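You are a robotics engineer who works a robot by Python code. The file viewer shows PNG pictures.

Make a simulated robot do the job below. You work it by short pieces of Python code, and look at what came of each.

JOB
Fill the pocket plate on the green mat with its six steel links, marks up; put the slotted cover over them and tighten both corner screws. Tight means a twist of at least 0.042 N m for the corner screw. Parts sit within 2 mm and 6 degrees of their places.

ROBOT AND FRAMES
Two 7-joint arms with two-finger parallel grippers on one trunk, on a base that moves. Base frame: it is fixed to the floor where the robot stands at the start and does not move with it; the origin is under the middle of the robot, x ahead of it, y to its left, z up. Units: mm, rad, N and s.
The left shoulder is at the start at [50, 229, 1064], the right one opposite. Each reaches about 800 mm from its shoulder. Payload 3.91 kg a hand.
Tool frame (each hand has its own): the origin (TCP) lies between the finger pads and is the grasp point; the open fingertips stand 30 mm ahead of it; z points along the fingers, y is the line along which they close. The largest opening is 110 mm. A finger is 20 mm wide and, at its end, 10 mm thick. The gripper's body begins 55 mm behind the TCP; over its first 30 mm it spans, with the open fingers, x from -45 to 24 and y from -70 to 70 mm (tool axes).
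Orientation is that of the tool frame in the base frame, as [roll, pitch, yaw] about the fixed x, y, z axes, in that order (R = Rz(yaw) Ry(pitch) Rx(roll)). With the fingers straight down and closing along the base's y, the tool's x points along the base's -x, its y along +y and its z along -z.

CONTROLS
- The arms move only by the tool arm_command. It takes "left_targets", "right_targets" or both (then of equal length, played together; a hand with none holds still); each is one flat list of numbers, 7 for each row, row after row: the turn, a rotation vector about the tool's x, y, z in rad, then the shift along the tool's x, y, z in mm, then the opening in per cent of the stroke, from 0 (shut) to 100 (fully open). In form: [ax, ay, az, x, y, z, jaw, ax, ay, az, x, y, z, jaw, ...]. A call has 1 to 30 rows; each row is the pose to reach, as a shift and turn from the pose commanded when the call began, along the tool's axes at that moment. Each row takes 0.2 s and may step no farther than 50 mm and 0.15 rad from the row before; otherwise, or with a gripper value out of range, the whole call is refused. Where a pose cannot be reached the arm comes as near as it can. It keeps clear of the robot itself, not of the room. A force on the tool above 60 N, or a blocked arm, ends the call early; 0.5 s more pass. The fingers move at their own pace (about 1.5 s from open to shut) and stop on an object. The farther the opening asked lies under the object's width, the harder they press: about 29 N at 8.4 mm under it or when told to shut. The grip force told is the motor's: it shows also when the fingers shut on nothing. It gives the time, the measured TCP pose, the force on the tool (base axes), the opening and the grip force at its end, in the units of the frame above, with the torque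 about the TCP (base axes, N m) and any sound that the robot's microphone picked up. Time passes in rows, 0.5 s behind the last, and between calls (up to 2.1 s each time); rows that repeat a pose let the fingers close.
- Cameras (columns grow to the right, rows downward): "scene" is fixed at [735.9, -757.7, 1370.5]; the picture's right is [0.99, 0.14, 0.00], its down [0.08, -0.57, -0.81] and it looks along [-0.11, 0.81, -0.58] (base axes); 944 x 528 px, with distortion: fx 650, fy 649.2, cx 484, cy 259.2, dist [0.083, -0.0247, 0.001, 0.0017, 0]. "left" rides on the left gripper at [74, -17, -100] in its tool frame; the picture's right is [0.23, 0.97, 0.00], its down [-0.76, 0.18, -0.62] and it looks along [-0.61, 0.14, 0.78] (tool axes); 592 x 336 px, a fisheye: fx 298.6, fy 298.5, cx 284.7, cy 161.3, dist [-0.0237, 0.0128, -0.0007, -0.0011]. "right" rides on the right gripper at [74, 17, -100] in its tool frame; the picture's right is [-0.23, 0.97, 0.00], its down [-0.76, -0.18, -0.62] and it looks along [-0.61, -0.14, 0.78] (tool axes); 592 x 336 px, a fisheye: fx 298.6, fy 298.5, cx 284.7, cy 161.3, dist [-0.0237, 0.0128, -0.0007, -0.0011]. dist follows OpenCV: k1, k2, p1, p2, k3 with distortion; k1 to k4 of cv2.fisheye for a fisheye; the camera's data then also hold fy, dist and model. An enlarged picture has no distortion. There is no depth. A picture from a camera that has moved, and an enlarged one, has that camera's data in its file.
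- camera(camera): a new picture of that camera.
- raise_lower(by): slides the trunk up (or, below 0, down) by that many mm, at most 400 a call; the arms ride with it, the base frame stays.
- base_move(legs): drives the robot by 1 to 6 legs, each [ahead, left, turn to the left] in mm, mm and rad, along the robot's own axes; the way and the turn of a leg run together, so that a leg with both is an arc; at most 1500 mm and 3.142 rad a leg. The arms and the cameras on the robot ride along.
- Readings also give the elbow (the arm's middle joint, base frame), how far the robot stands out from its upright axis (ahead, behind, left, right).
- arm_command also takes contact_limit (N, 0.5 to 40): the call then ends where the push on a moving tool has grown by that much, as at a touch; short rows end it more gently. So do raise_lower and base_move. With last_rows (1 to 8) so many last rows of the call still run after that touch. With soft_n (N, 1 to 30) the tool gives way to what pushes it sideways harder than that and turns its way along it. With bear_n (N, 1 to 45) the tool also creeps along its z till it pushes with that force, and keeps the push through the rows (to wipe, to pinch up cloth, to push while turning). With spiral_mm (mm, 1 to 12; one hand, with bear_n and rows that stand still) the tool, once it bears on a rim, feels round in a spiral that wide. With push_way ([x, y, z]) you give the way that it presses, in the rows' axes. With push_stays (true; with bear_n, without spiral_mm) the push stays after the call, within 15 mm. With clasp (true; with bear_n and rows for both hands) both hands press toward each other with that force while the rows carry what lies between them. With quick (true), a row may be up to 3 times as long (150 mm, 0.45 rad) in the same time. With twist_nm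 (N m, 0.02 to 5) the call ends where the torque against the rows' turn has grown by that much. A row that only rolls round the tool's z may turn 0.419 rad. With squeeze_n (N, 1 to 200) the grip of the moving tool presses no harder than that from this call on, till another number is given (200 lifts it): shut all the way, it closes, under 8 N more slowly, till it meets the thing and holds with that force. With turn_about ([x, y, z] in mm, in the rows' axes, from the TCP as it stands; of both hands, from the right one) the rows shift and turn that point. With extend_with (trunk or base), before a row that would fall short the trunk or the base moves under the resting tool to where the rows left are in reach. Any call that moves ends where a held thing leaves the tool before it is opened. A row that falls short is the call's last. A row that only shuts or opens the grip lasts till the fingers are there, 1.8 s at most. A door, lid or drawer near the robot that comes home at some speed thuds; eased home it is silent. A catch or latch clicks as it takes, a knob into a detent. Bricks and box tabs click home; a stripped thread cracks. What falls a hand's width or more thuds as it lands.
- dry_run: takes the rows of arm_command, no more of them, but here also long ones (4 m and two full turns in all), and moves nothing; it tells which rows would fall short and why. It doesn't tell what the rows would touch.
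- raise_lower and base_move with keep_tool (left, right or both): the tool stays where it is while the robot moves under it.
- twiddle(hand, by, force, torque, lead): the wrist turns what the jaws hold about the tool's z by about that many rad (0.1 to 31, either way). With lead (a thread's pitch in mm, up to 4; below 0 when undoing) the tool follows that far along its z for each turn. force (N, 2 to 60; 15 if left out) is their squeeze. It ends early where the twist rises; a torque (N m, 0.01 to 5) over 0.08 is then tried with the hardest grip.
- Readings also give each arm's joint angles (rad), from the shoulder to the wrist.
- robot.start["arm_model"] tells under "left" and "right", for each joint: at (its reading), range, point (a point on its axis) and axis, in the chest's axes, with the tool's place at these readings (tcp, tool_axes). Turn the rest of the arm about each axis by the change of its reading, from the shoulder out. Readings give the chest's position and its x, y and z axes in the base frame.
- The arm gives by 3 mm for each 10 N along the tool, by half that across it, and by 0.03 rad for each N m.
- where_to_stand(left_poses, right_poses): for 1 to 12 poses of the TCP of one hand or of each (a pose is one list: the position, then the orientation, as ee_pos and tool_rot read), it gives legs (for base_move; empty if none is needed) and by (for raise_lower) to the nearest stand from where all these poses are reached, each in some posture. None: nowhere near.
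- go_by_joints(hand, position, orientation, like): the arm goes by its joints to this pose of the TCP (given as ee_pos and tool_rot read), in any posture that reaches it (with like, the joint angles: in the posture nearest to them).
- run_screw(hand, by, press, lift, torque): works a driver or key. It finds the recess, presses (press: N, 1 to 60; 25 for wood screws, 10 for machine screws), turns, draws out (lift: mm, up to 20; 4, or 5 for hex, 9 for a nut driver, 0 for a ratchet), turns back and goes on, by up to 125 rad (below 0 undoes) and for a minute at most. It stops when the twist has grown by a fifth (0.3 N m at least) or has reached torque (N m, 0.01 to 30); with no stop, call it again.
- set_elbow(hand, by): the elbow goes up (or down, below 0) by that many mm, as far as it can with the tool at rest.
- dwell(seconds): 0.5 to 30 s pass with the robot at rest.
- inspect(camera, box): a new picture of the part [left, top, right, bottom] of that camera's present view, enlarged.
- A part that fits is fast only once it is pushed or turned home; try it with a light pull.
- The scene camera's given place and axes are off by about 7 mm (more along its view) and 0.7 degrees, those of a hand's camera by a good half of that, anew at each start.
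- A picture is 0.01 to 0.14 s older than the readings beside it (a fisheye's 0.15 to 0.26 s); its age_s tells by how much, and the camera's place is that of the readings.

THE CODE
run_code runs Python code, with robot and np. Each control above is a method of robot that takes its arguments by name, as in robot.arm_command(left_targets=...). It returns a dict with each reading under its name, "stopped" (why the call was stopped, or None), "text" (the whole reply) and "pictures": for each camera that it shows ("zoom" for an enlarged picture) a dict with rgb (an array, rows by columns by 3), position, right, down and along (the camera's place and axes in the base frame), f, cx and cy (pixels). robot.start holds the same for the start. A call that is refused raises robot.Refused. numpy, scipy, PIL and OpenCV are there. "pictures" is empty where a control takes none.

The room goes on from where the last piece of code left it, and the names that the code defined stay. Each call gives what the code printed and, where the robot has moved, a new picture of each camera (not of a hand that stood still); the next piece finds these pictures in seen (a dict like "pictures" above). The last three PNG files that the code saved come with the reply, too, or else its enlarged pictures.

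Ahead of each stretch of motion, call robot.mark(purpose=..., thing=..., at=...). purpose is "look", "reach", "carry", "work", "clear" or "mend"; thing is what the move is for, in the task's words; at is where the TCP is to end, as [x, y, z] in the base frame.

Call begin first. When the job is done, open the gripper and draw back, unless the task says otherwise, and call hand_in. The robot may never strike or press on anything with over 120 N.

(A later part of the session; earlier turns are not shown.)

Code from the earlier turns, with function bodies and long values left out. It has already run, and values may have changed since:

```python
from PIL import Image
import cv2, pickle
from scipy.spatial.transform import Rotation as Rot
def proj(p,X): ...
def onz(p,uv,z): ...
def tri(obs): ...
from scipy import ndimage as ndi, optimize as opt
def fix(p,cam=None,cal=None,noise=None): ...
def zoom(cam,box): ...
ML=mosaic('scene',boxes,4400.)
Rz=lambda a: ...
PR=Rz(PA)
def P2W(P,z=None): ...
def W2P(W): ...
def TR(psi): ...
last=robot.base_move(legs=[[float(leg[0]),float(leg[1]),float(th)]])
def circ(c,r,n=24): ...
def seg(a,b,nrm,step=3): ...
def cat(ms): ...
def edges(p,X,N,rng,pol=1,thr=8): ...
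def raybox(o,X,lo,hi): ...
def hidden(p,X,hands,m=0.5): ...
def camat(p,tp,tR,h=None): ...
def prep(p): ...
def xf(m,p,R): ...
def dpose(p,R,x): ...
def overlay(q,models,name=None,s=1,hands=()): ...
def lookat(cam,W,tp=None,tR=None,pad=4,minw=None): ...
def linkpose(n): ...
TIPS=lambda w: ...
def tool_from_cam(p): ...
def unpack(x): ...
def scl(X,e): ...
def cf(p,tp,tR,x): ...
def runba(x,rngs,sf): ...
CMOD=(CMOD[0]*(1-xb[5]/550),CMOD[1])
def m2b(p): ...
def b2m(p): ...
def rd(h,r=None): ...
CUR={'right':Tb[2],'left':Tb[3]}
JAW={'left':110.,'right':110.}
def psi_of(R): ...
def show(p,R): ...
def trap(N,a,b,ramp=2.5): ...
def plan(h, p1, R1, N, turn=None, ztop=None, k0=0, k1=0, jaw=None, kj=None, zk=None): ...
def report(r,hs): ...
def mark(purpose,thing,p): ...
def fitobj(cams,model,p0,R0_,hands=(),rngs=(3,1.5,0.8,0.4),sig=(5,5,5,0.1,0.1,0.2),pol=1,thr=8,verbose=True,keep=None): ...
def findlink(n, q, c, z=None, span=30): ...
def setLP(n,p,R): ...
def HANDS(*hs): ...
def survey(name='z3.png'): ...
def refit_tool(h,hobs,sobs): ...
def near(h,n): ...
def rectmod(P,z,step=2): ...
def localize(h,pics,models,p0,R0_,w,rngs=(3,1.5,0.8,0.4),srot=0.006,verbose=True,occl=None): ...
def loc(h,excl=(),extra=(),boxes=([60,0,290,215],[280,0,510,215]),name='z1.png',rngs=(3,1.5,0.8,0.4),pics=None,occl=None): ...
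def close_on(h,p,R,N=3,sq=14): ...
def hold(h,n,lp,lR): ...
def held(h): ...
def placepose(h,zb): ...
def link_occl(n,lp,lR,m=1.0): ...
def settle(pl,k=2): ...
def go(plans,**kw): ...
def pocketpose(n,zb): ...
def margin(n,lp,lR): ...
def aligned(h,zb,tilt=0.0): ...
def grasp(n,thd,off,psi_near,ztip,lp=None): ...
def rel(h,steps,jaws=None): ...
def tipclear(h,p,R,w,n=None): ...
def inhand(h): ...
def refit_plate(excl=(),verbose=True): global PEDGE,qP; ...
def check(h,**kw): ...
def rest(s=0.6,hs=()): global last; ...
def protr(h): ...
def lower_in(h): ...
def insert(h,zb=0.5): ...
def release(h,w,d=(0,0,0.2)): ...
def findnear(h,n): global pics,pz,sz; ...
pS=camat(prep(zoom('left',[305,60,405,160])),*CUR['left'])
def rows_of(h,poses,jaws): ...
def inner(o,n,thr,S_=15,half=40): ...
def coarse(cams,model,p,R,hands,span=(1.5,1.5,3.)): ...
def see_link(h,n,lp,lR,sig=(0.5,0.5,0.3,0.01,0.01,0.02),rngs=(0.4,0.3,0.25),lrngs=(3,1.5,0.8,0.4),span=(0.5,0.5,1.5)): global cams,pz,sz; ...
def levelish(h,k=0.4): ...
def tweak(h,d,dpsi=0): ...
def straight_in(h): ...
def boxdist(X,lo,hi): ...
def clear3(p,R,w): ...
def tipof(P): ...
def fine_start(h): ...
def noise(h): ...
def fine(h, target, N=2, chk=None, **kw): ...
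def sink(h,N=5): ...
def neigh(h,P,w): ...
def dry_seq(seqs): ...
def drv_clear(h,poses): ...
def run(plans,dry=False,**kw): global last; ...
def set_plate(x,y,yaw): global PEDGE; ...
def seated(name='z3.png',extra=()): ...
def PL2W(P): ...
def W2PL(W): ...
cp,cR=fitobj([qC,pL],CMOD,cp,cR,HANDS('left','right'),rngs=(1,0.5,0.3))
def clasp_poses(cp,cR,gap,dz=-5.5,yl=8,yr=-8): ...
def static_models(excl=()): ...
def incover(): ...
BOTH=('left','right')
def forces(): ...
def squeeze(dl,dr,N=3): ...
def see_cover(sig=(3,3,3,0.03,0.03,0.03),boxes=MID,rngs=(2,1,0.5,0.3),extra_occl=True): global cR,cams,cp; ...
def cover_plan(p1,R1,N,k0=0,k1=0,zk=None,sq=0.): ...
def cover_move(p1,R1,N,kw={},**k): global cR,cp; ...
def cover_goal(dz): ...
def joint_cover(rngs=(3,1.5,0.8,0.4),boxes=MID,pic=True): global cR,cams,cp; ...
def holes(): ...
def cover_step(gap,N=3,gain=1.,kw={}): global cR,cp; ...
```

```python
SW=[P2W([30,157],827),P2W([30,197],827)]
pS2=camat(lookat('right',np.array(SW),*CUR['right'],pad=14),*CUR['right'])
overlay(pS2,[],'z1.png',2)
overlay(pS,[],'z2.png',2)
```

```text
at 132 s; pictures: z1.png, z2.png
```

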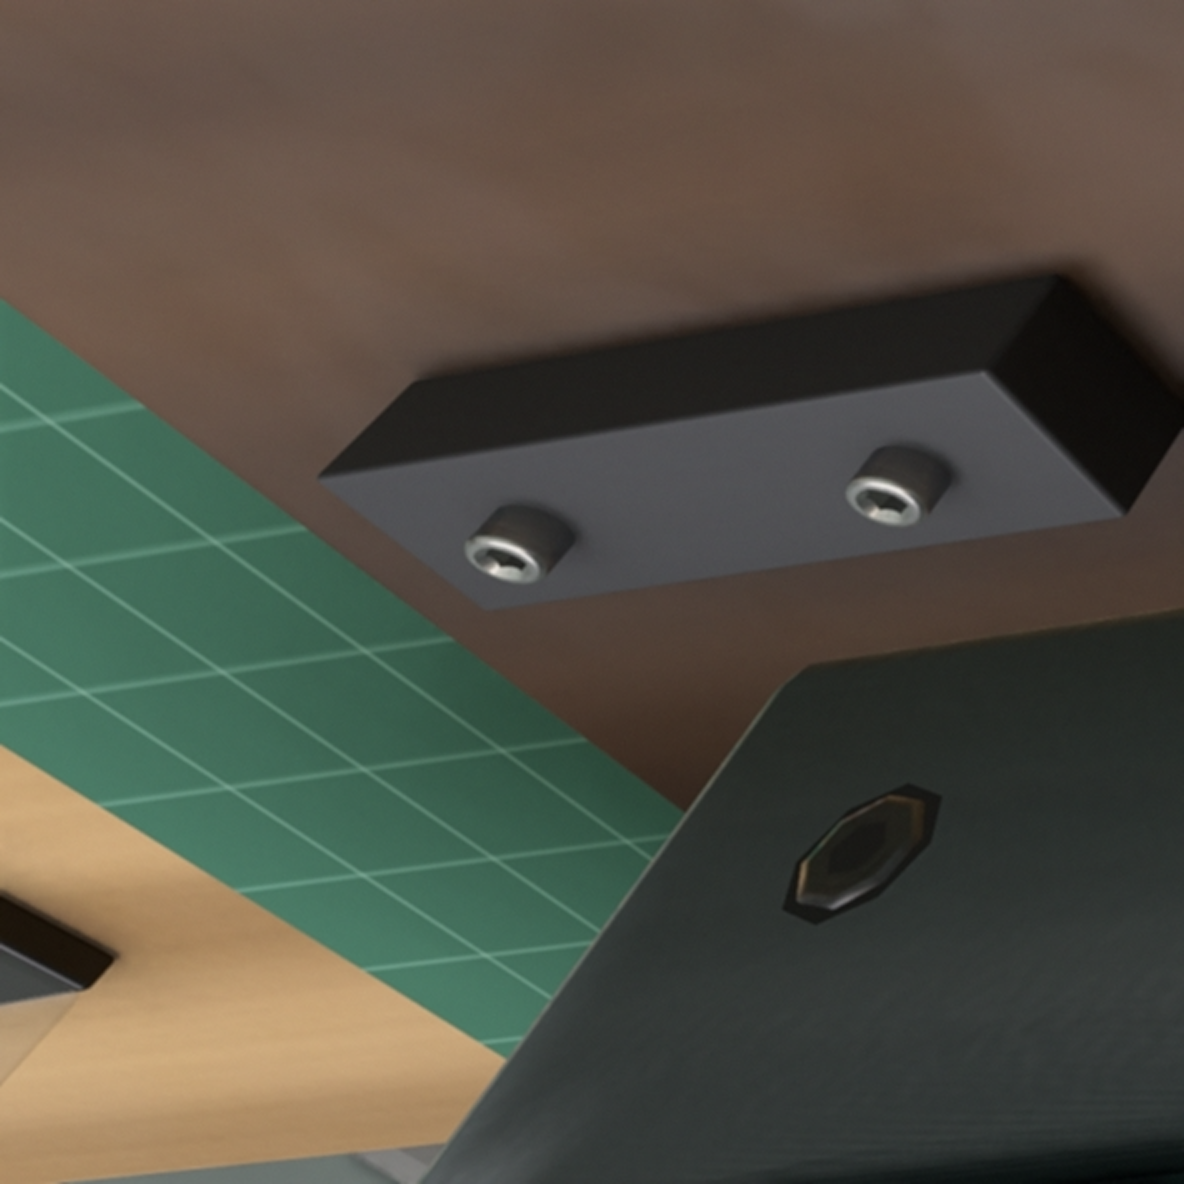

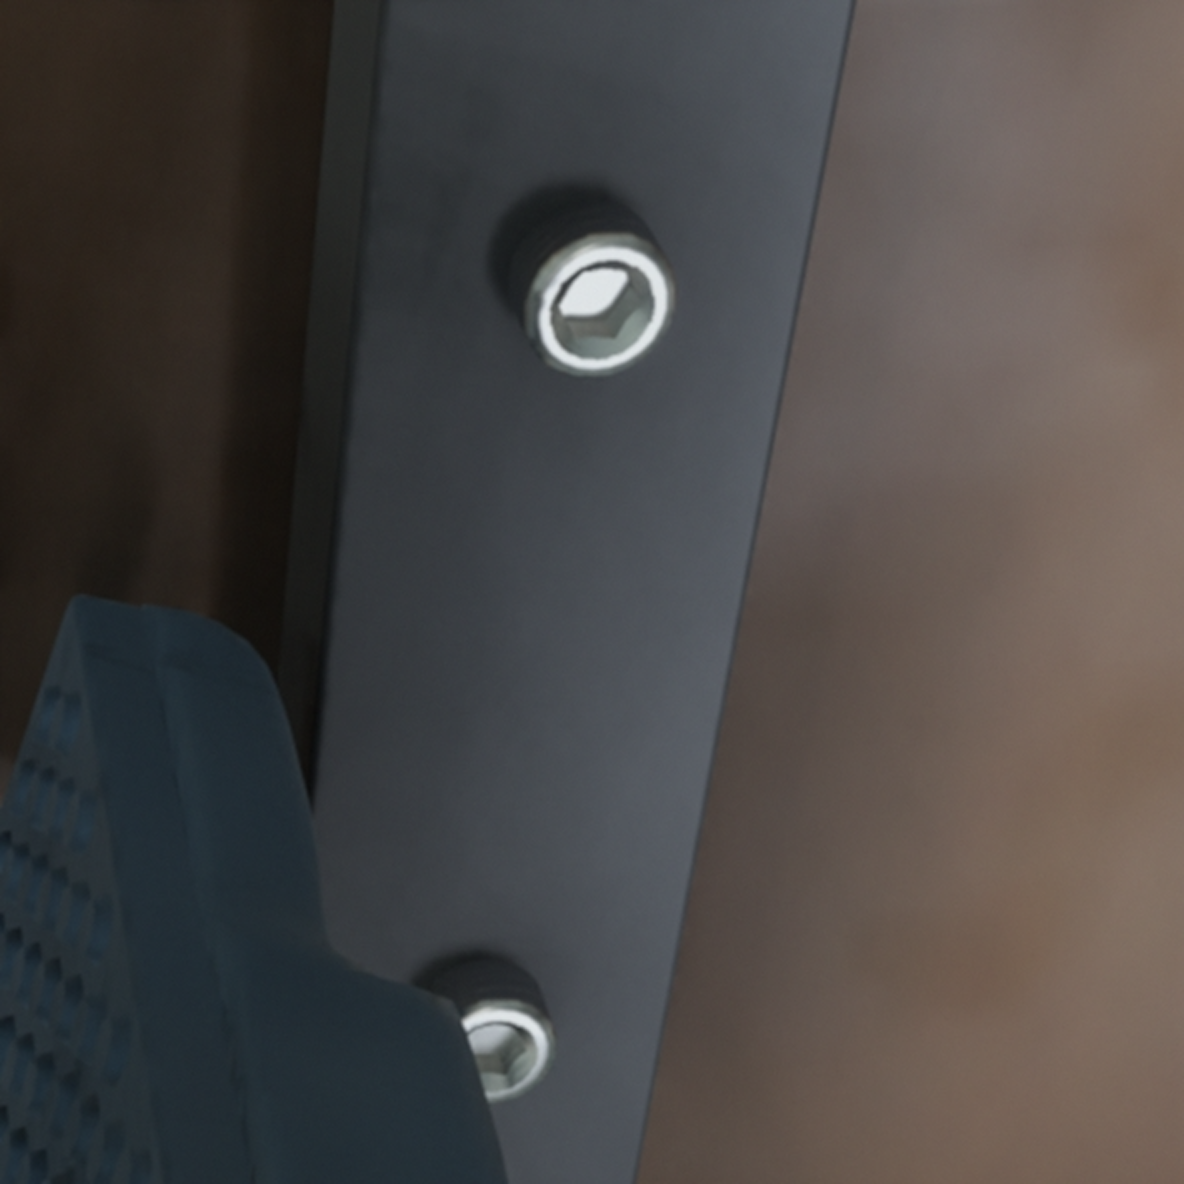

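```python
f2=lambda *u:(np.array(u,float)+.5)/2-.5
sM=fix(ML)
for a in [f2(602,310),f2(499,1053)]:
    print('pS on 827',W2P(onz(pS,a,827)))
    for b in [f2(882,502),f2(502,561)]:
        X,r=tri([(pS,a),(pS2,b)]);print(W2P(X),r)
        if r[0]<2:
            for c in [(340,259),(441,169)]:
                X3,r3=tri([(pS,a),(pS2,b),(sM,np.array(c,float))]);print('    3 views',W2P(X3),np.round(r3,2))
for u in [(319,477),(986,372),(1126,515),(487,609)]: print('block top',W2P(onz(pS2,f2(*u),823.4)))
for u in [(415,381),(1060,274)]: print('block bottom',W2P(onz(pS2,f2(*u),811.6)))
DW=np.array([P2W([1.5,-153.6],z) for z in (845,950)])
dS=fix(lookat('scene',DW,pad=16))
dR_=camat(lookat('right',DW,*CUR['right'],pad=20),*CUR['right']);dL=camat(lookat('left',DW,*CUR['left'],pad=20),*CUR['left'])
overlay(dS,[],'z1.png',2);overlay(dR_,[],'z2.png',2);overlay(dL,[],'z3.png',2)
print(dS['rgb'].shape,dR_['rgb'].shape,dL['rgb'].shape)
```

```text
pS on 827 [[ 31.13 154.86 827.  ]]
[ 31.29 154.75 827.36] [np.float64(0.07300948045708179), np.float64(0.07300948045716647)]
    3 views [ 31.19 154.83 827.  ] [0.06 0.27 0.3 ]
    3 views [ 40.54 152.92 842.03] [ 7.02 11.53 16.97]
[ 45.94 148.29 851.39] [np.float64(9.120994726605229), np.float64(9.12099472660519)]
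pS on 827 [[ 30.78 194.66 827.  ]]
[ 17.88 197.06 808.25] [np.float64(12.969360218088047), np.float64(12.969360218088152)]
[ 31.   194.51 827.35] [np.float64(0.1618546427074493), np.float64(0.16185464270723182)]
    3 views [ 29.19 183.54 825.05] [10.42  9.19 19.31]
    3 views [ 30.99 194.61 827.1 ] [0.18 0.24 0.25]
block top [[ 40.92 208.55 823.4 ]]
block top [[ 40.77 139.87 823.4 ]]
block top [[ 21.41 139.84 823.4 ]]
block top [[ 21.35 208.93 823.4 ]]
block bottom [[ 40.59 209.35 811.6 ]]
block bottom [[ 40.57 140.1  811.6 ]]
(523, 944, 3) (592, 592, 3) (592, 592, 3)
at 132 s; pictures: z1.png, z2.png, z3.png
```

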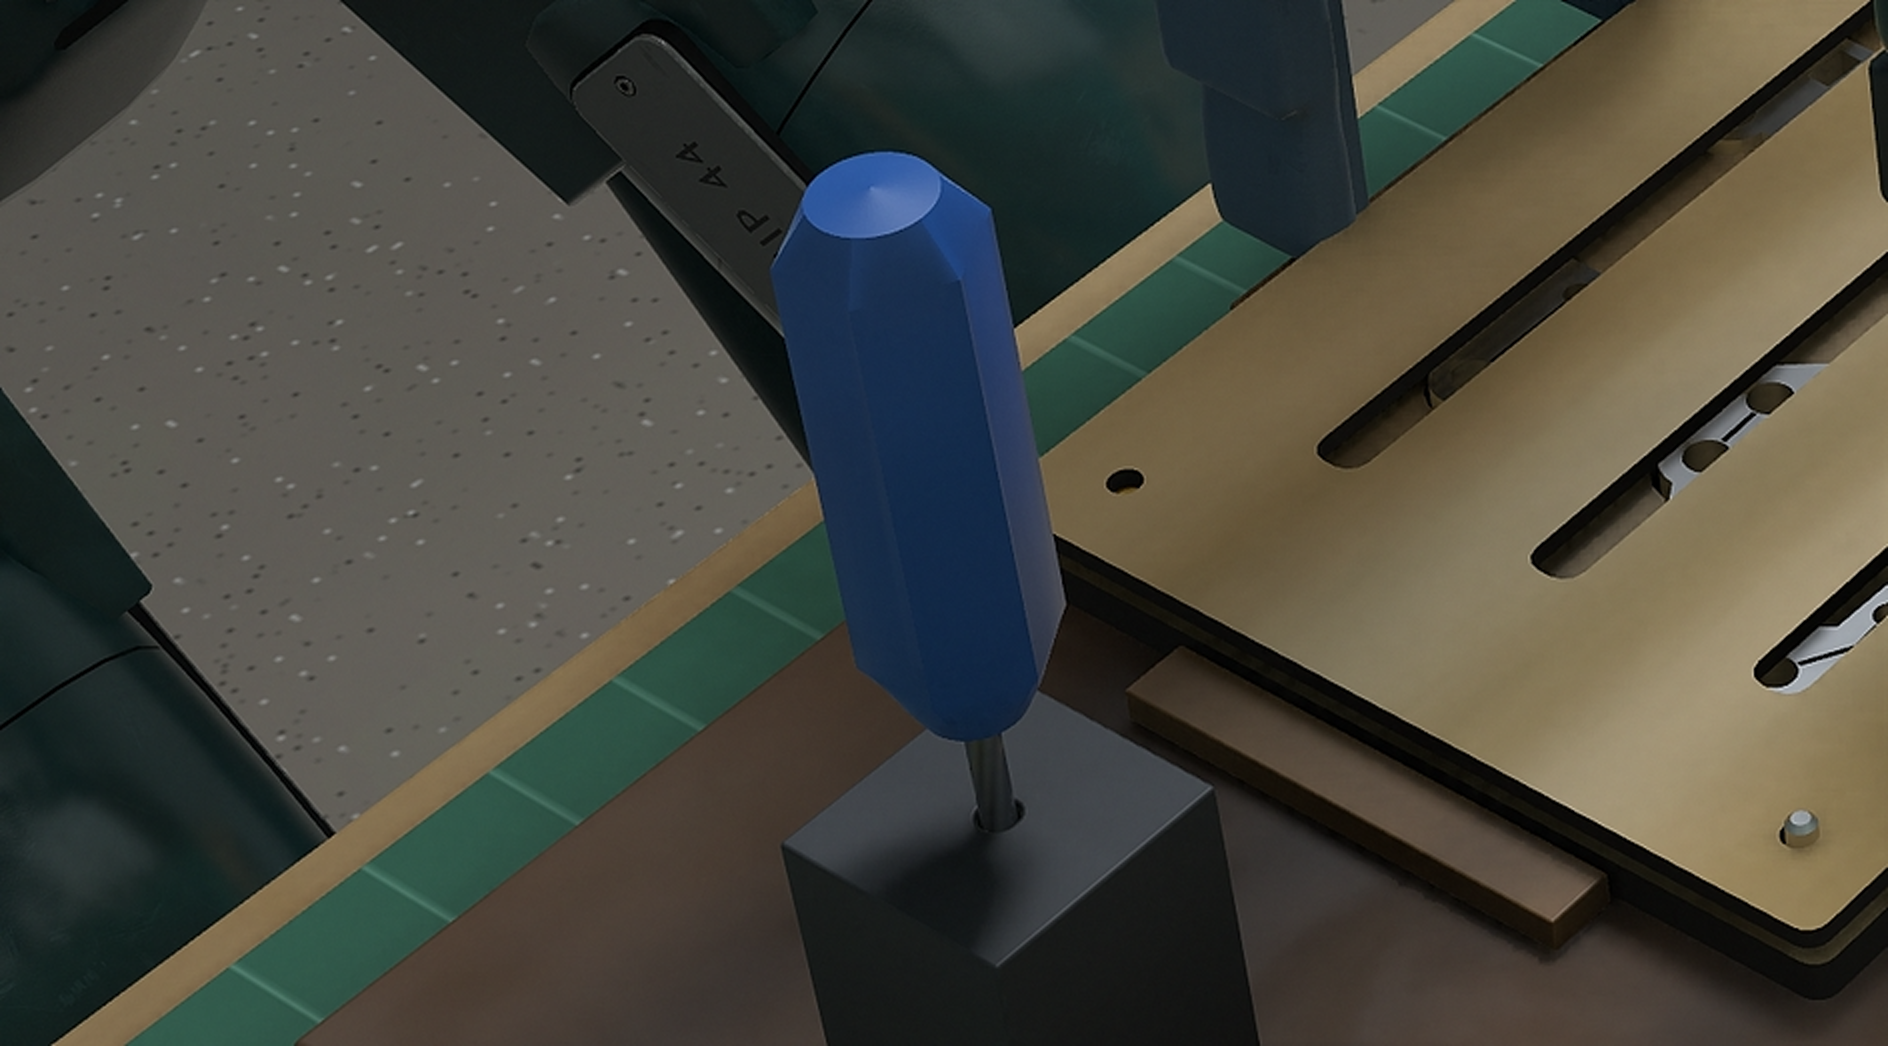

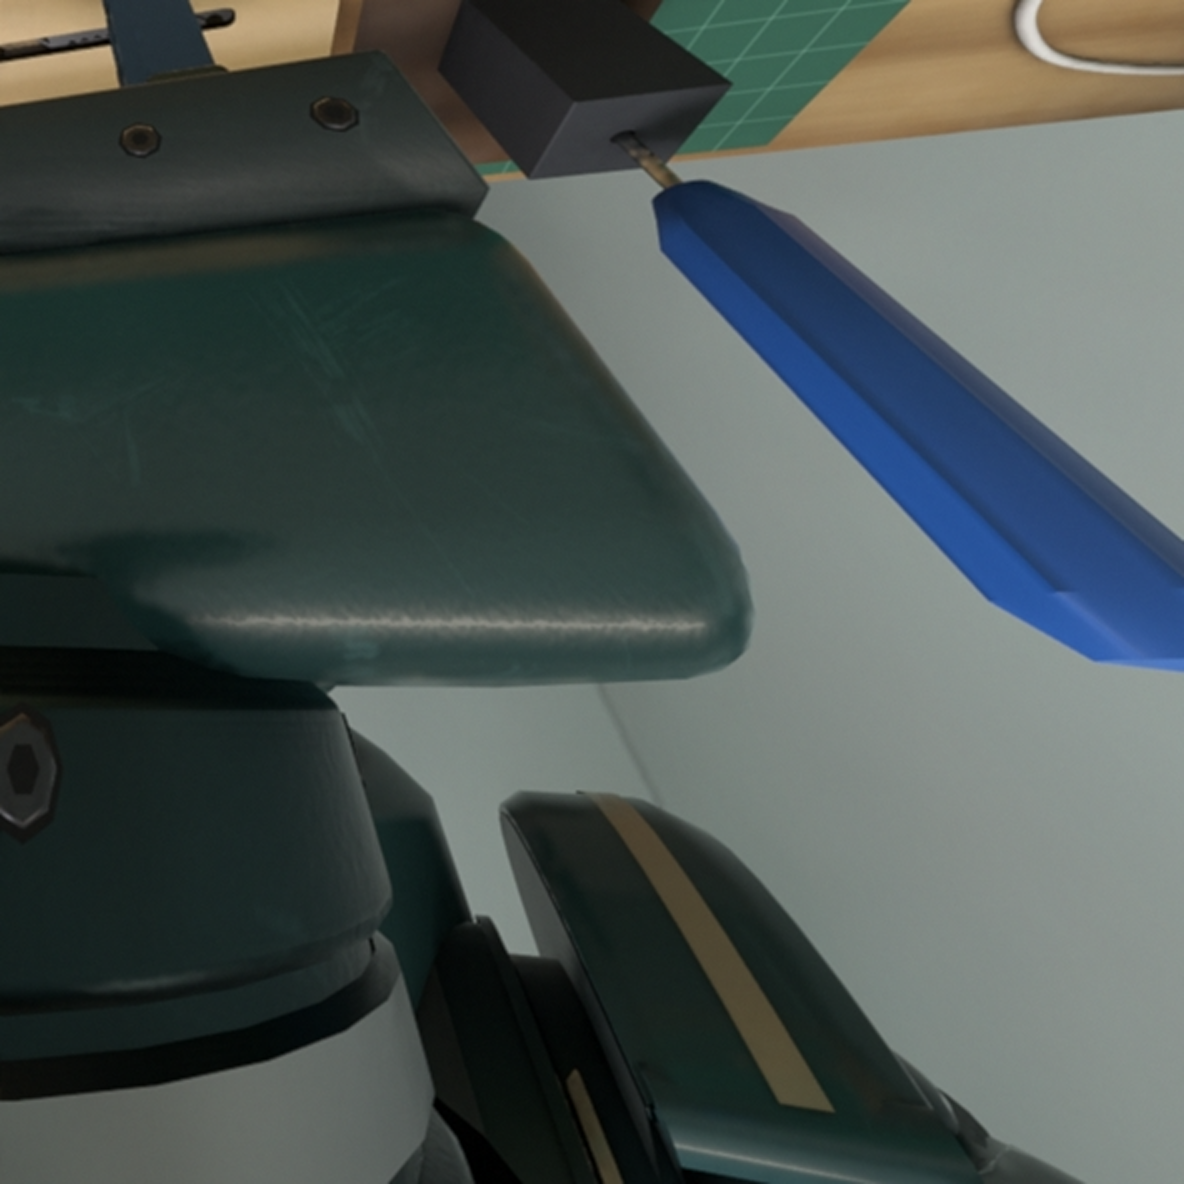

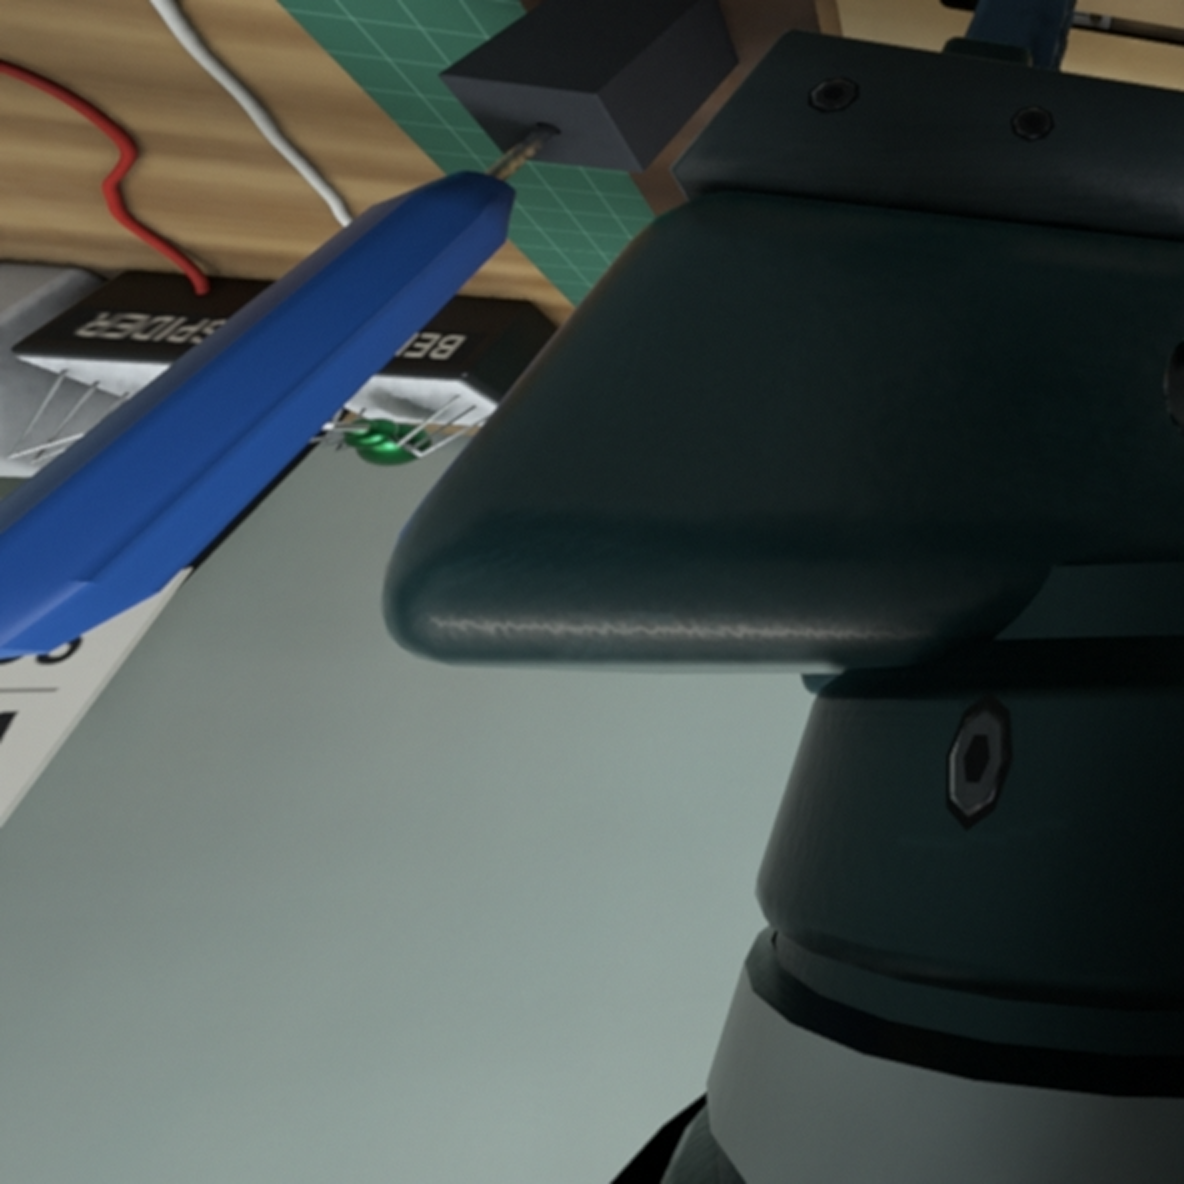

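```python
SCR={1:P2W([31.27,154.78],827.3),2:P2W([31.0,194.55],827.3)}
for nm,obs in dict(hole=[(dS,(999,816)),(dR_,(624,139)),(dL,(545,131))],pp=[(dS,(1213,789)),(dR_,(575,102)),(dL,(641,171))],pm=[(dS,(997,966)),(dR_,(732,83))],mp=[(dR_,(530,178)),(dL,(597,93))],mm=[(dS,(782,845)),(dL,(440,73))]).items():
    X,r=tri([(p,f2(*u)) for p,u in obs]);print(nm,W2P(X),np.round(r,2))
# hex prism fit from silhouettes
def sil(q):
    im=cv2.GaussianBlur(q['rgb'].astype(np.float32),(0,0),0.7);b=(im[...,2]-im[...,0])/(im.sum(2)+30)
    m=(b>0.2).astype(np.uint8);n,lab,stt,_=cv2.connectedComponentsWithStats(m);k=1+np.argmax(stt[1:,4])
    c=max(cv2.findContours((lab==k).astype(np.uint8),cv2.RETR_EXTERNAL,cv2.CHAIN_APPROX_NONE)[0],key=len)[:,0].astype(float)
    H,W=m.shape;return c[(c[:,0]>2)&(c[:,1]>2)&(c[:,0]<W-3)&(c[:,1]<H-3)]
def handle_pts(s):
    r,rt,rb,a,b,L=s;a6=np.radians(np.arange(6)*60);hx=np.c_[r*np.cos(a6),r*np.sin(a6),np.zeros(6)]
    return np.vstack([circ([0,0,0],rt)[0],hx-[0,0,a],hx-[0,0,L-b],circ([0,0,-L],rb)[0]])
from scipy.spatial import ConvexHull
def silres(q,c,X):
    E=ConvexHull(proj(q,X)).equations;return (c@E[:,:2].T+E[:,2]).max(1)+0.3
SC=[(q,sil(q)[::3]) for q in(dS,dR_,dL)]
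best=None
for y0 in(0,20,40):
    def res(x):
        p,R=dpose(P2W([1.5,-153.6],945),PR@Rz(np.radians(y0)),x[:6]);X=handle_pts(x[6:])@R.T+p
        return np.concatenate([silres(q,c,X) for q,c in SC])
    r=opt.least_squares(res,np.r_[np.zeros(6),13,8,8,8,10,75],loss='soft_l1',x_scale='jac')
    p,R=dpose(P2W([1.5,-153.6],945),PR@Rz(np.radians(y0)),r.x[:6]);print(r.cost,W2P(p),Rot.from_matrix(PR.T@R).as_euler('zyx',degrees=True),R[:,2]@PR,r.x[6:])
    if best is None or r.cost<best[0]: best=(r.cost,p,R,r.x[6:])
_,dp,dRot,DSH=best
X=handle_pts(DSH)@dRot.T+dp
overlay(dS,[(X,X)],'z1.png',1.5);Image.fromarray(np.hstack([overlay(q,[(X,X)]) for q in(dR_,dL)])).save('z2.png')
```

```text
hole [   1.92 -154.18  856.95] [0.42 0.38 0.1 ]
pp [  18.2  -137.61  855.92] [0.3  0.1  0.27]
pm [  18.53 -170.5   856.32] [0.21 0.21]
mp [ -14.84 -137.88  855.64] [0.35 0.35]
mm [ -15.15 -170.42  855.7 ] [0.01 0.01]
1455.901438301244 [   1.22 -152.6   945.06] [-13.93   1.38  -1.56] [0.02 0.03 1.  ] [10.85  6.52  8.4   6.78 41.72 69.91]
1455.9012399928522 [   1.22 -152.6   945.06] [-13.93   1.38  -1.56] [0.02 0.03 1.  ] [10.85  6.52  8.4   6.77 41.72 69.91]
1456.5863281233183 [   1.23 -152.65  945.06] [44.12  1.44 -1.53] [0.03 0.03 1.  ] [10.96  6.55 -8.48  6.73 42.65 69.87]
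at 132 s; pictures: z1.png, z2.png
```

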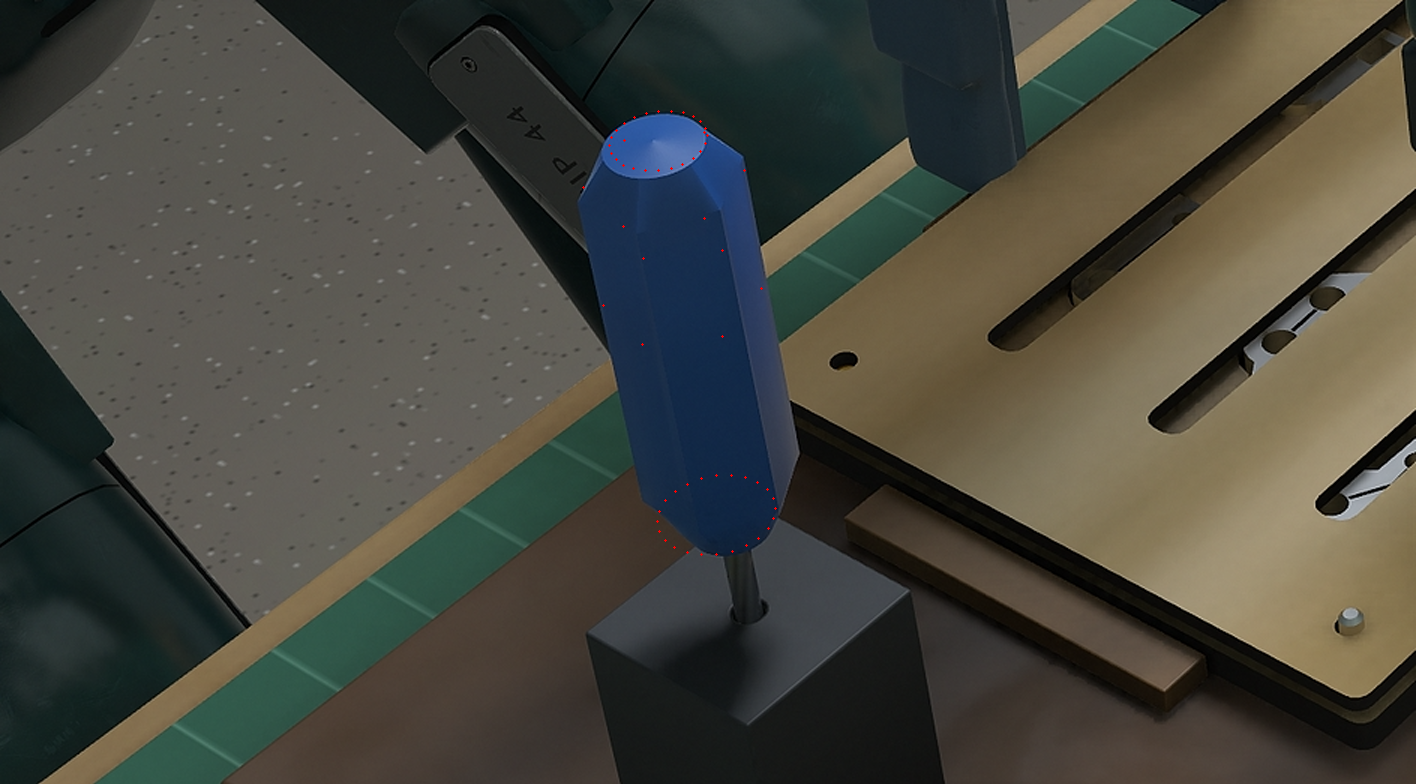

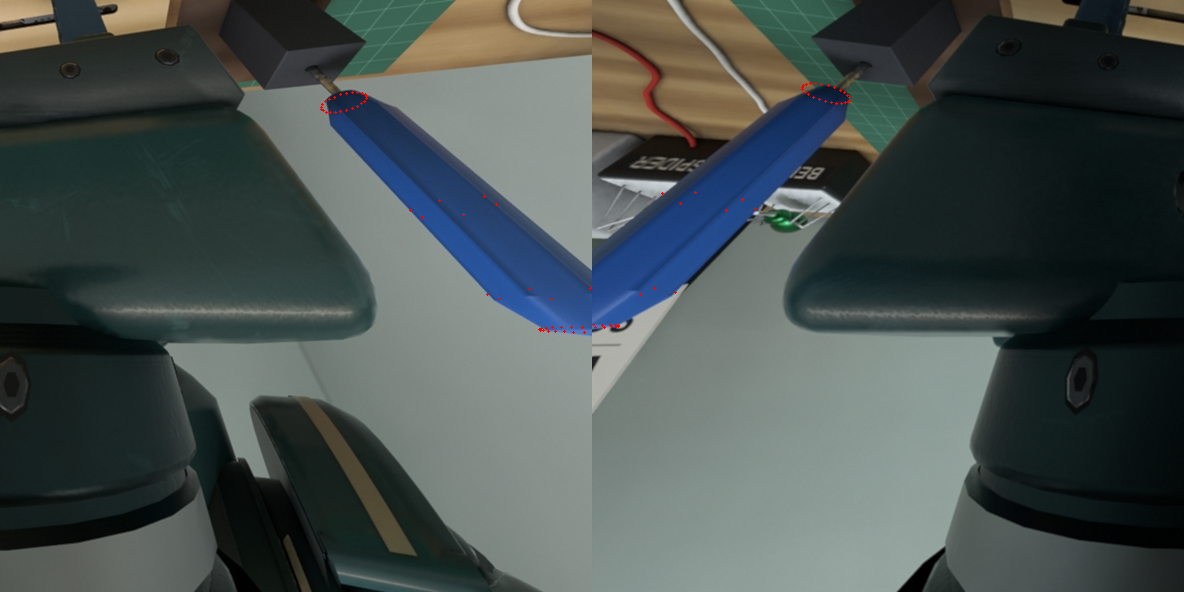

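```python
obs=[(dS,[(770,266),(850,311),(962,282),(992,210),(856,667),(1036,685),(1066,604),(872,195)]),(dR_,[(988,599),(1062,591),(661,247),(797,217)]),(dL,[(188,570),(84,582),(505,240),(370,207)])]
def corners(s):
    r,a,b=s;a6=np.radians(np.arange(6)*60);hx=np.c_[r*np.cos(a6),r*np.sin(a6),np.zeros(6)];return np.vstack([hx-[0,0,a],hx-[0,0,b],[[0,0,0]]])
for y0 in(0,8,16):
    def res(x):
        p,R=dpose(P2W([1.5,-153.2],944.5),PR@Rz(np.radians(y0)),x[:6]);X=corners(x[6:])@R.T+p;o=[]
        for q,us in obs:
            U=proj(q,X)
            for u in us:
                d=U-f2(*u);o.append(d[np.argmin((d**2).sum(1))])
        return np.concatenate(o)
    r=opt.least_squares(res,np.r_[np.zeros(6),11.5,7,63],loss='soft_l1',x_scale='jac')
    p,R=dpose(P2W([1.5,-153.2],944.5),PR@Rz(np.radians(y0)),r.x[:6]);print(r.cost,W2P(p),Rot.from_matrix(PR.T@R).as_euler('zyx',degrees=True),r.x[6:],r.fun.round(1))
    if y0==8: dp,dRot,DC=p,R,r.x[6:]
X=handle_pts([DC[0],7,7,DC[1],7,DC[2]+7])@dRot.T+dp
overlay(dS,[(X,X)],'z1.png',1.5);Image.fromarray(np.hstack([overlay(q,[(X,X)]) for q in(dR_,dL)])).save('z2.png')
print('axis at 856',W2P(dp-dRot[:,2]*(dp[2]-856)))
```

```text
36.857826781081066 [   2.   -153.88  945.28] [-0.65  0.07 -0.3 ] [11.49  6.06 61.89] [  0.5   2.1  -0.6   0.6  -0.7  -0.2   0.3   0.4  -0.2   0.9   0.1  -2.2  -0.1   1.8   0.7  -0.1  -0.3   0.5  -1.7   0.1  -0.1   1.2  -0.9  -1.  -14.8  12.6
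   2.4   1.5  -0.4   1.8  -0.5  -0. ]
36.85782678107774 [   2.   -153.88  945.28] [-0.65  0.07 -0.3 ] [11.49  6.06 61.89] [  0.5   2.1  -0.6   0.6  -0.7  -0.2   0.3   0.4  -0.2   0.9   0.1  -2.2  -0.1   1.8   0.7  -0.1  -0.3   0.5  -1.7   0.1  -0.1   1.2  -0.9  -1.  -14.8  12.6
   2.4   1.5  -0.4   1.8  -0.5  -0. ]
36.857826781062045 [   2.   -153.88  945.28] [-0.65  0.07 -0.3 ] [11.49  6.06 61.89] [  0.5   2.1  -0.6   0.6  -0.7  -0.2   0.3   0.4  -0.2   0.9   0.1  -2.2  -0.1   1.8   0.7  -0.1  -0.3   0.5  -1.7   0.1  -0.1   1.2  -0.9  -1.  -14.8  12.6
   2.4   1.5  -0.4   1.8  -0.5  -0. ]
axis at 856 [   1.89 -154.35  856.  ]
at 132 s; pictures: z1.png, z2.png
```

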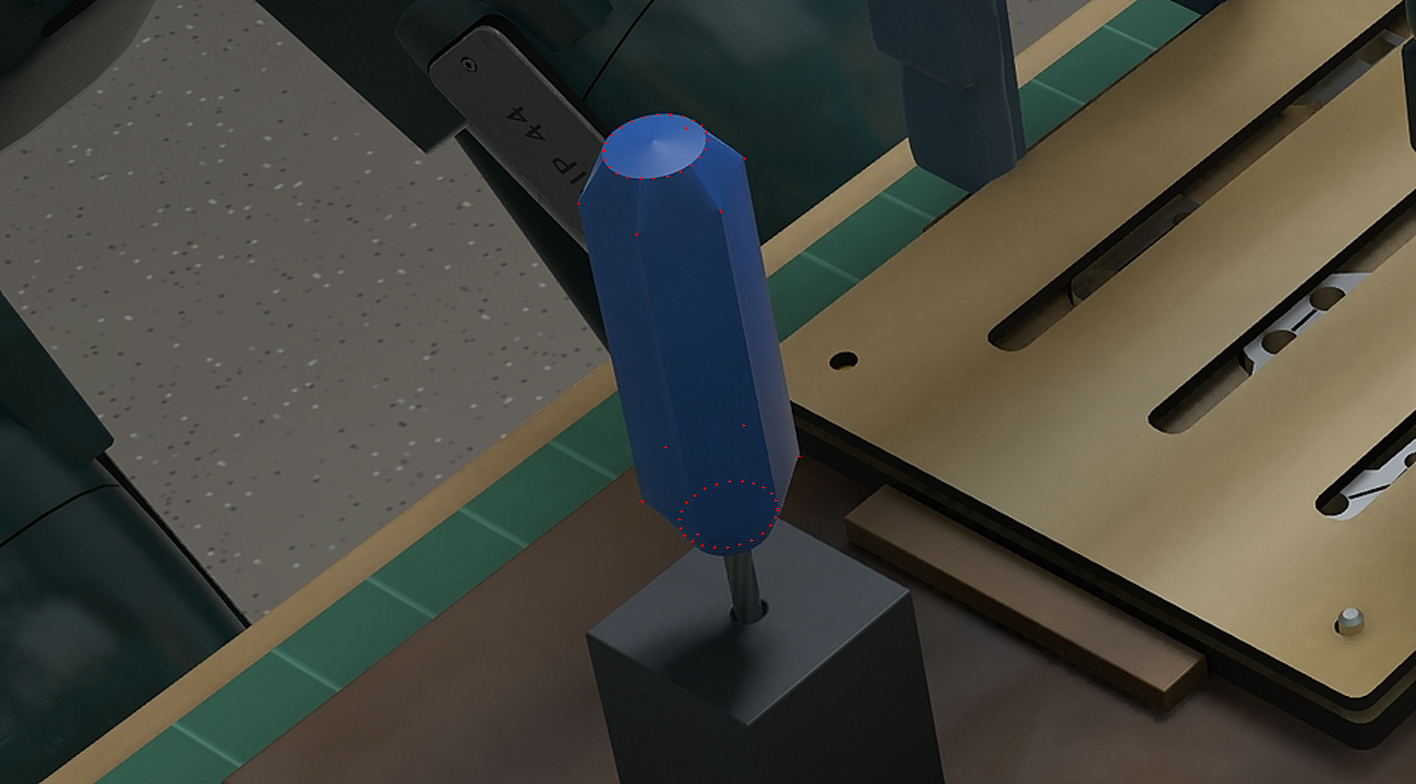

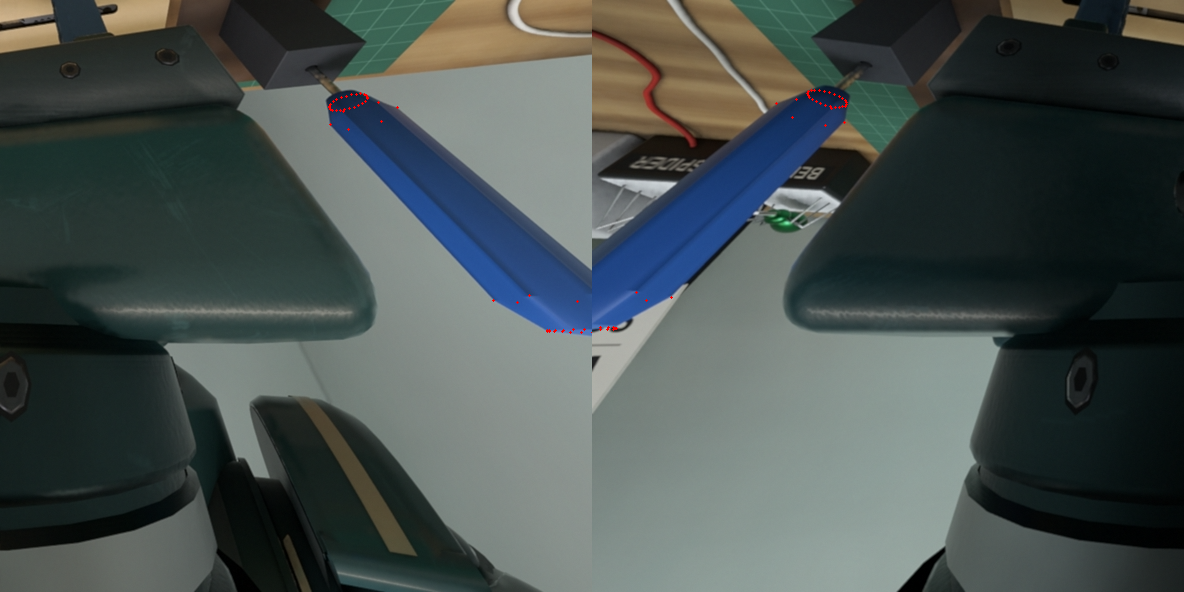

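```python
def chain(h,first,*a,**k):
    keep=CUR[h],JAW[h];CUR[h]=first[0][-1];JAW[h]=first[1][-1];pl=plan(h,*a,**k);CUR[h],JAW[h]=keep
    return first[0]+pl[0],first[1]+pl[1]
def tcp(tip,psi): R=TR(psi);return np.array(tip)-R@[0,0,30],R
l0=rel('left',[[-3,0,0],[-7,0,0],[-11,0,2],[-13,1,12]]);r0=rel('right',[[3,0,0],[7,0,0],[11,0,2],[13,0,12]])
gl=tcp(SCR[2]+[0,0,6],123);gr=tcp(P2W([10,-150],985),-60)
pl_l=chain('left',l0,*gl,18,turn=123,jaw=18,kj=(1,9),zk=[(2,852),(6,865),(12,858)])
pl_r=chain('right',r0,*gr,18,turn=120,k0=1,jaw=18,kj=(2,9),zk=[(2,875),(5,945),(9,982)])
drv_clear('left',pl_l[0]);drv_clear('right',pl_r[0])
for a,b in zip(pl_l[0],pl_r[0]): print(show(*a),'|',show(*b))
run({'left':pl_l,'right':pl_r},dry=True)
```

```text
driver clearance 83
driver clearance 35
tip [-80.61   1.58 817.94] psi -0.12 tilt [-1.2  0.4] | tip [ 77.88  -1.21 818.24] psi 179.98 tilt [-0.06  0.71]
tip [-84.61   1.58 817.94] psi -0.12 tilt [-1.2  0.4] | tip [ 81.88  -1.21 818.24] psi 179.98 tilt [-0.06  0.71]
tip [-88.61   1.58 819.94] psi -0.12 tilt [-1.2  0.4] | tip [ 85.88  -1.21 820.24] psi 179.98 tilt [-0.06  0.71]
tip [-90.61   2.58 829.94] psi -0.12 tilt [-1.2  0.4] | tip [ 87.88  -1.21 830.24] psi 179.98 tilt [-0.06  0.71]
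tip [-89.83   3.81 839.64] psi 1.80 tilt [-1.21  0.38] | tip [ 87.88  -1.21 846.91] psi 179.98 tilt [-0.06  0.71]
tip [-87.49   7.51 852.  ] psi 7.57 tilt [-1.26  0.32] | tip [ 87.32  -2.29 875.  ] psi -178.02 tilt [-0.08  0.71]
tip [-83.58  13.68 857.04] psi 15.27 tilt [-1.3   0.22] | tip [ 85.64  -5.5  900.28] psi -172.02 tilt [-0.12  0.72]
tip [-78.11  22.32 861.17] psi 22.97 tilt [-1.32  0.13] | tip [ 82.83 -10.86 925.91] psi -164.02 tilt [-0.18  0.72]
tip [-71.07  33.42 863.97] psi 30.66 tilt [-1.31  0.04] | tip [ 78.9  -18.36 945.  ] psi -156.02 tilt [-0.23  0.7 ]
tip [-62.48  46.99 865.  ] psi 38.36 tilt [-1.29 -0.05] | tip [ 73.85 -28.01 958.25] psi -148.01 tilt [-0.27  0.68]
tip [-52.32  63.03 864.73] psi 46.05 tilt [-1.24 -0.13] | tip [ 67.68 -39.8  969.9 ] psi -140.01 tilt [-0.31  0.64]
tip [-41.06  80.8  863.99] psi 53.75 tilt [-1.17 -0.19] | tip [ 60.39 -53.74 978.34] psi -132.01 tilt [-0.34  0.59]
tip [-29.81  98.56 862.86] psi 61.44 tilt [-1.08 -0.25] | tip [ 52.76 -68.32 982.  ] psi -124.01 tilt [-0.35  0.53]
tip [-18.55 116.33 861.43] psi 69.14 tilt [-0.98 -0.29] | tip [ 45.12 -82.9  982.68] psi -116.01 tilt [-0.35  0.47]
tip [ -7.3  134.1  859.78] psi 76.84 tilt [-0.86 -0.31] | tip [ 37.49 -97.47 983.26] psi -108.01 tilt [-0.34  0.4 ]
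tip [  2.86 150.14 858.  ] psi 84.53 tilt [-0.73 -0.31] | tip [  30.2  -111.41  983.75] psi -100.01 tilt [-0.32  0.33]
tip [ 11.46 163.71 854.91] psi 92.22 tilt [-0.59 -0.29] | tip [  24.03 -123.2   984.15] psi -92.00 tilt [-0.28  0.26]
tip [ 18.49 174.81 849.98] psi 99.92 tilt [-0.45 -0.25] | tip [  18.98 -132.85  984.47] psi -84.00 tilt [-0.23  0.19]
tip [ 23.97 183.45 844.29] psi 107.61 tilt [-0.3  -0.19] | tip [  15.05 -140.35  984.71] psi -76.00 tilt [-0.17  0.12]
tip [ 27.87 189.62 838.9 ] psi 115.31 tilt [-0.15 -0.11] | tip [  12.24 -145.71  984.87] psi -68.00 tilt [-0.09  0.06]
tip [ 30.22 193.32 834.88] psi 121.08 tilt [-0.04 -0.03] | tip [  10.56 -148.93  984.97] psi -62.00 tilt [-0.02  0.01]
tip [ 31.   194.55 833.3 ] psi 123.00 tilt [-0. -0.] | tip [  10. -150.  985.] psi -60.00 tilt [-0. -0.]
DRY every row is in reach
at 132 s; pictures: scene
```

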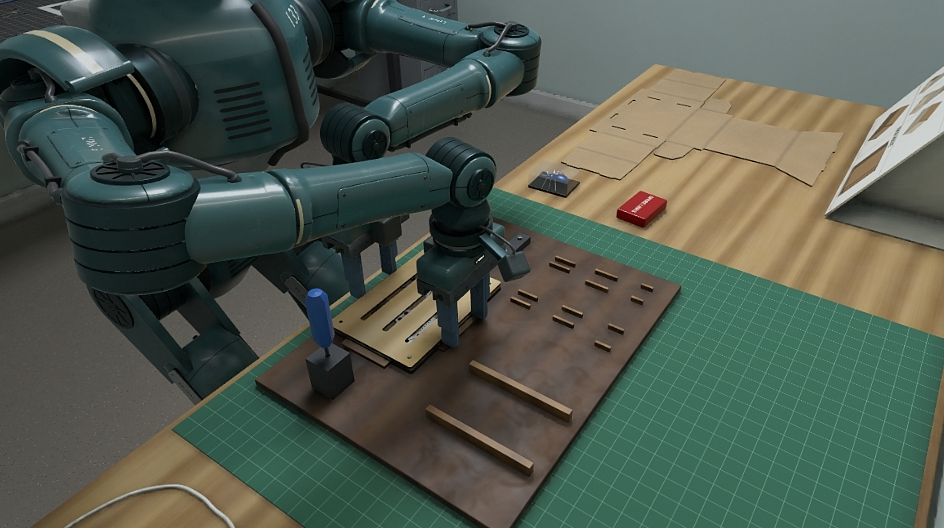

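```python
mark('clear','slotted cover',l0[0][-1][0])
run({'left':l0,'right':r0})
assert not last['stopped']
mark('reach','corner screw',gl[0])
run({'left':(pl_l[0][4:],pl_l[1][4:]),'right':(pl_r[0][4:],pl_r[1][4:])});rest(0.8,BOTH)
sC=fix(lookat('scene',xf(CMOD,cp,cR)[0],pad=8))
p_s,R_s=fitobj([sC],CMOD,cp,cR,HANDS(*BOTH),rngs=(1,0.5,0.3),thr=15);print((p_s-cp)@PR)
overlay(sC,[],'z2.png',1.5)
Image.fromarray(zoom('left',[130,0,430,215])['rgb']).save('z1.png')
overlay(fix(lookat('scene',SCR[2][None])),[circ(SCR[2],3.5)],'z3.png',1)
```

```text
aim  tip [-90.61   2.58 829.94] psi -0.12 tilt [-1.2  0.4]
aim  tip [ 87.88  -1.21 830.24] psi 179.98 tilt [-0.06  0.71]
stopped: None t 133.4 ["left joints allow a turn about the tool's z of: [1.571, -4.363]", "right joints allow a turn about the tool's z of: [1.745, -4.189]"]
left read tip [-88.11   2.33 830.11] psi 0.07 tilt [-0.4   0.09] F [-0.5, 0.2, -0.3] T [0.01, -0.01, -0.01] w 50.5 0.1 
   q [1.511, 0.059, -1.567, 1.927, -1.618, 1.59, -1.417] elbow [ -57.86  300.45 1044.3 ] chest z 1064.2
right read tip [ 84.36  -2.37 828.42] psi 179.87 tilt [-0.69  0.78] F [-0.2, -0.4, 0.1] T [0.0, 0.01, 0.0] w 49.8 0.1 
   q [1.71, 0.506, -1.798, 1.696, -1.45, 1.389, 1.307] elbow [  -5.36 -284.28 1098.3 ] chest z 1064.2
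aim  tip [ 31.   194.55 833.3 ] psi 123.00 tilt [-0. -0.]
aim  tip [  10. -150.  985.] psi -60.00 tilt [-0. -0.]
stopped: None t 137.5 ["left joints allow a turn about the tool's z of: [2.967, -2.793]", "right joints allow a turn about the tool's z of: [3.84, -2.094]"]
left read tip [ 32.32 195.12 832.72] psi 123.21 tilt [ 0.76 -0.26] F [-0.5, 0.3, -0.5] T [-0.02, 0.0, -0.03] w 18.4 0.0 
   q [1.506, 0.597, -1.525, 1.834, -1.63, 1.583, 0.105] elbow [-122.18  453.64 1048.6 ] chest z 1065.1
right read tip [   8.16 -150.84  984.42] psi -60.20 tilt [-0.61  0.18] F [0.3, -0.2, -0.1] T [0.02, 0.01, 0.02] w 18.1 0.0 
   q [1.862, 1.011, -1.421, 2.072, -1.225, 1.838, -0.827] elbow [ -90.38 -419.   1118.8 ] chest z 1065.1
left F [0.5, -0.5, -0.4] T [0.02, 0.01, 0.01] w 18.4 t 138.3
right F [0.6, -0.1, -0.4] T [0.0, -0.02, 0.01] w 18.1 t 138.3
fit [ -1.66   1.09 822.61] rot [ 0.15 -0.05  0.03] d [-0.33  0.6  -0.87] sd [0.04 0.11 0.1 ] [0.01 0.01 0.01] bias [0.02] n [426] inl 0.88
[-0.33  0.6  -0.87]
at 138 s; pictures: scene, right, left, z2.png, z1.png, z3.png
```

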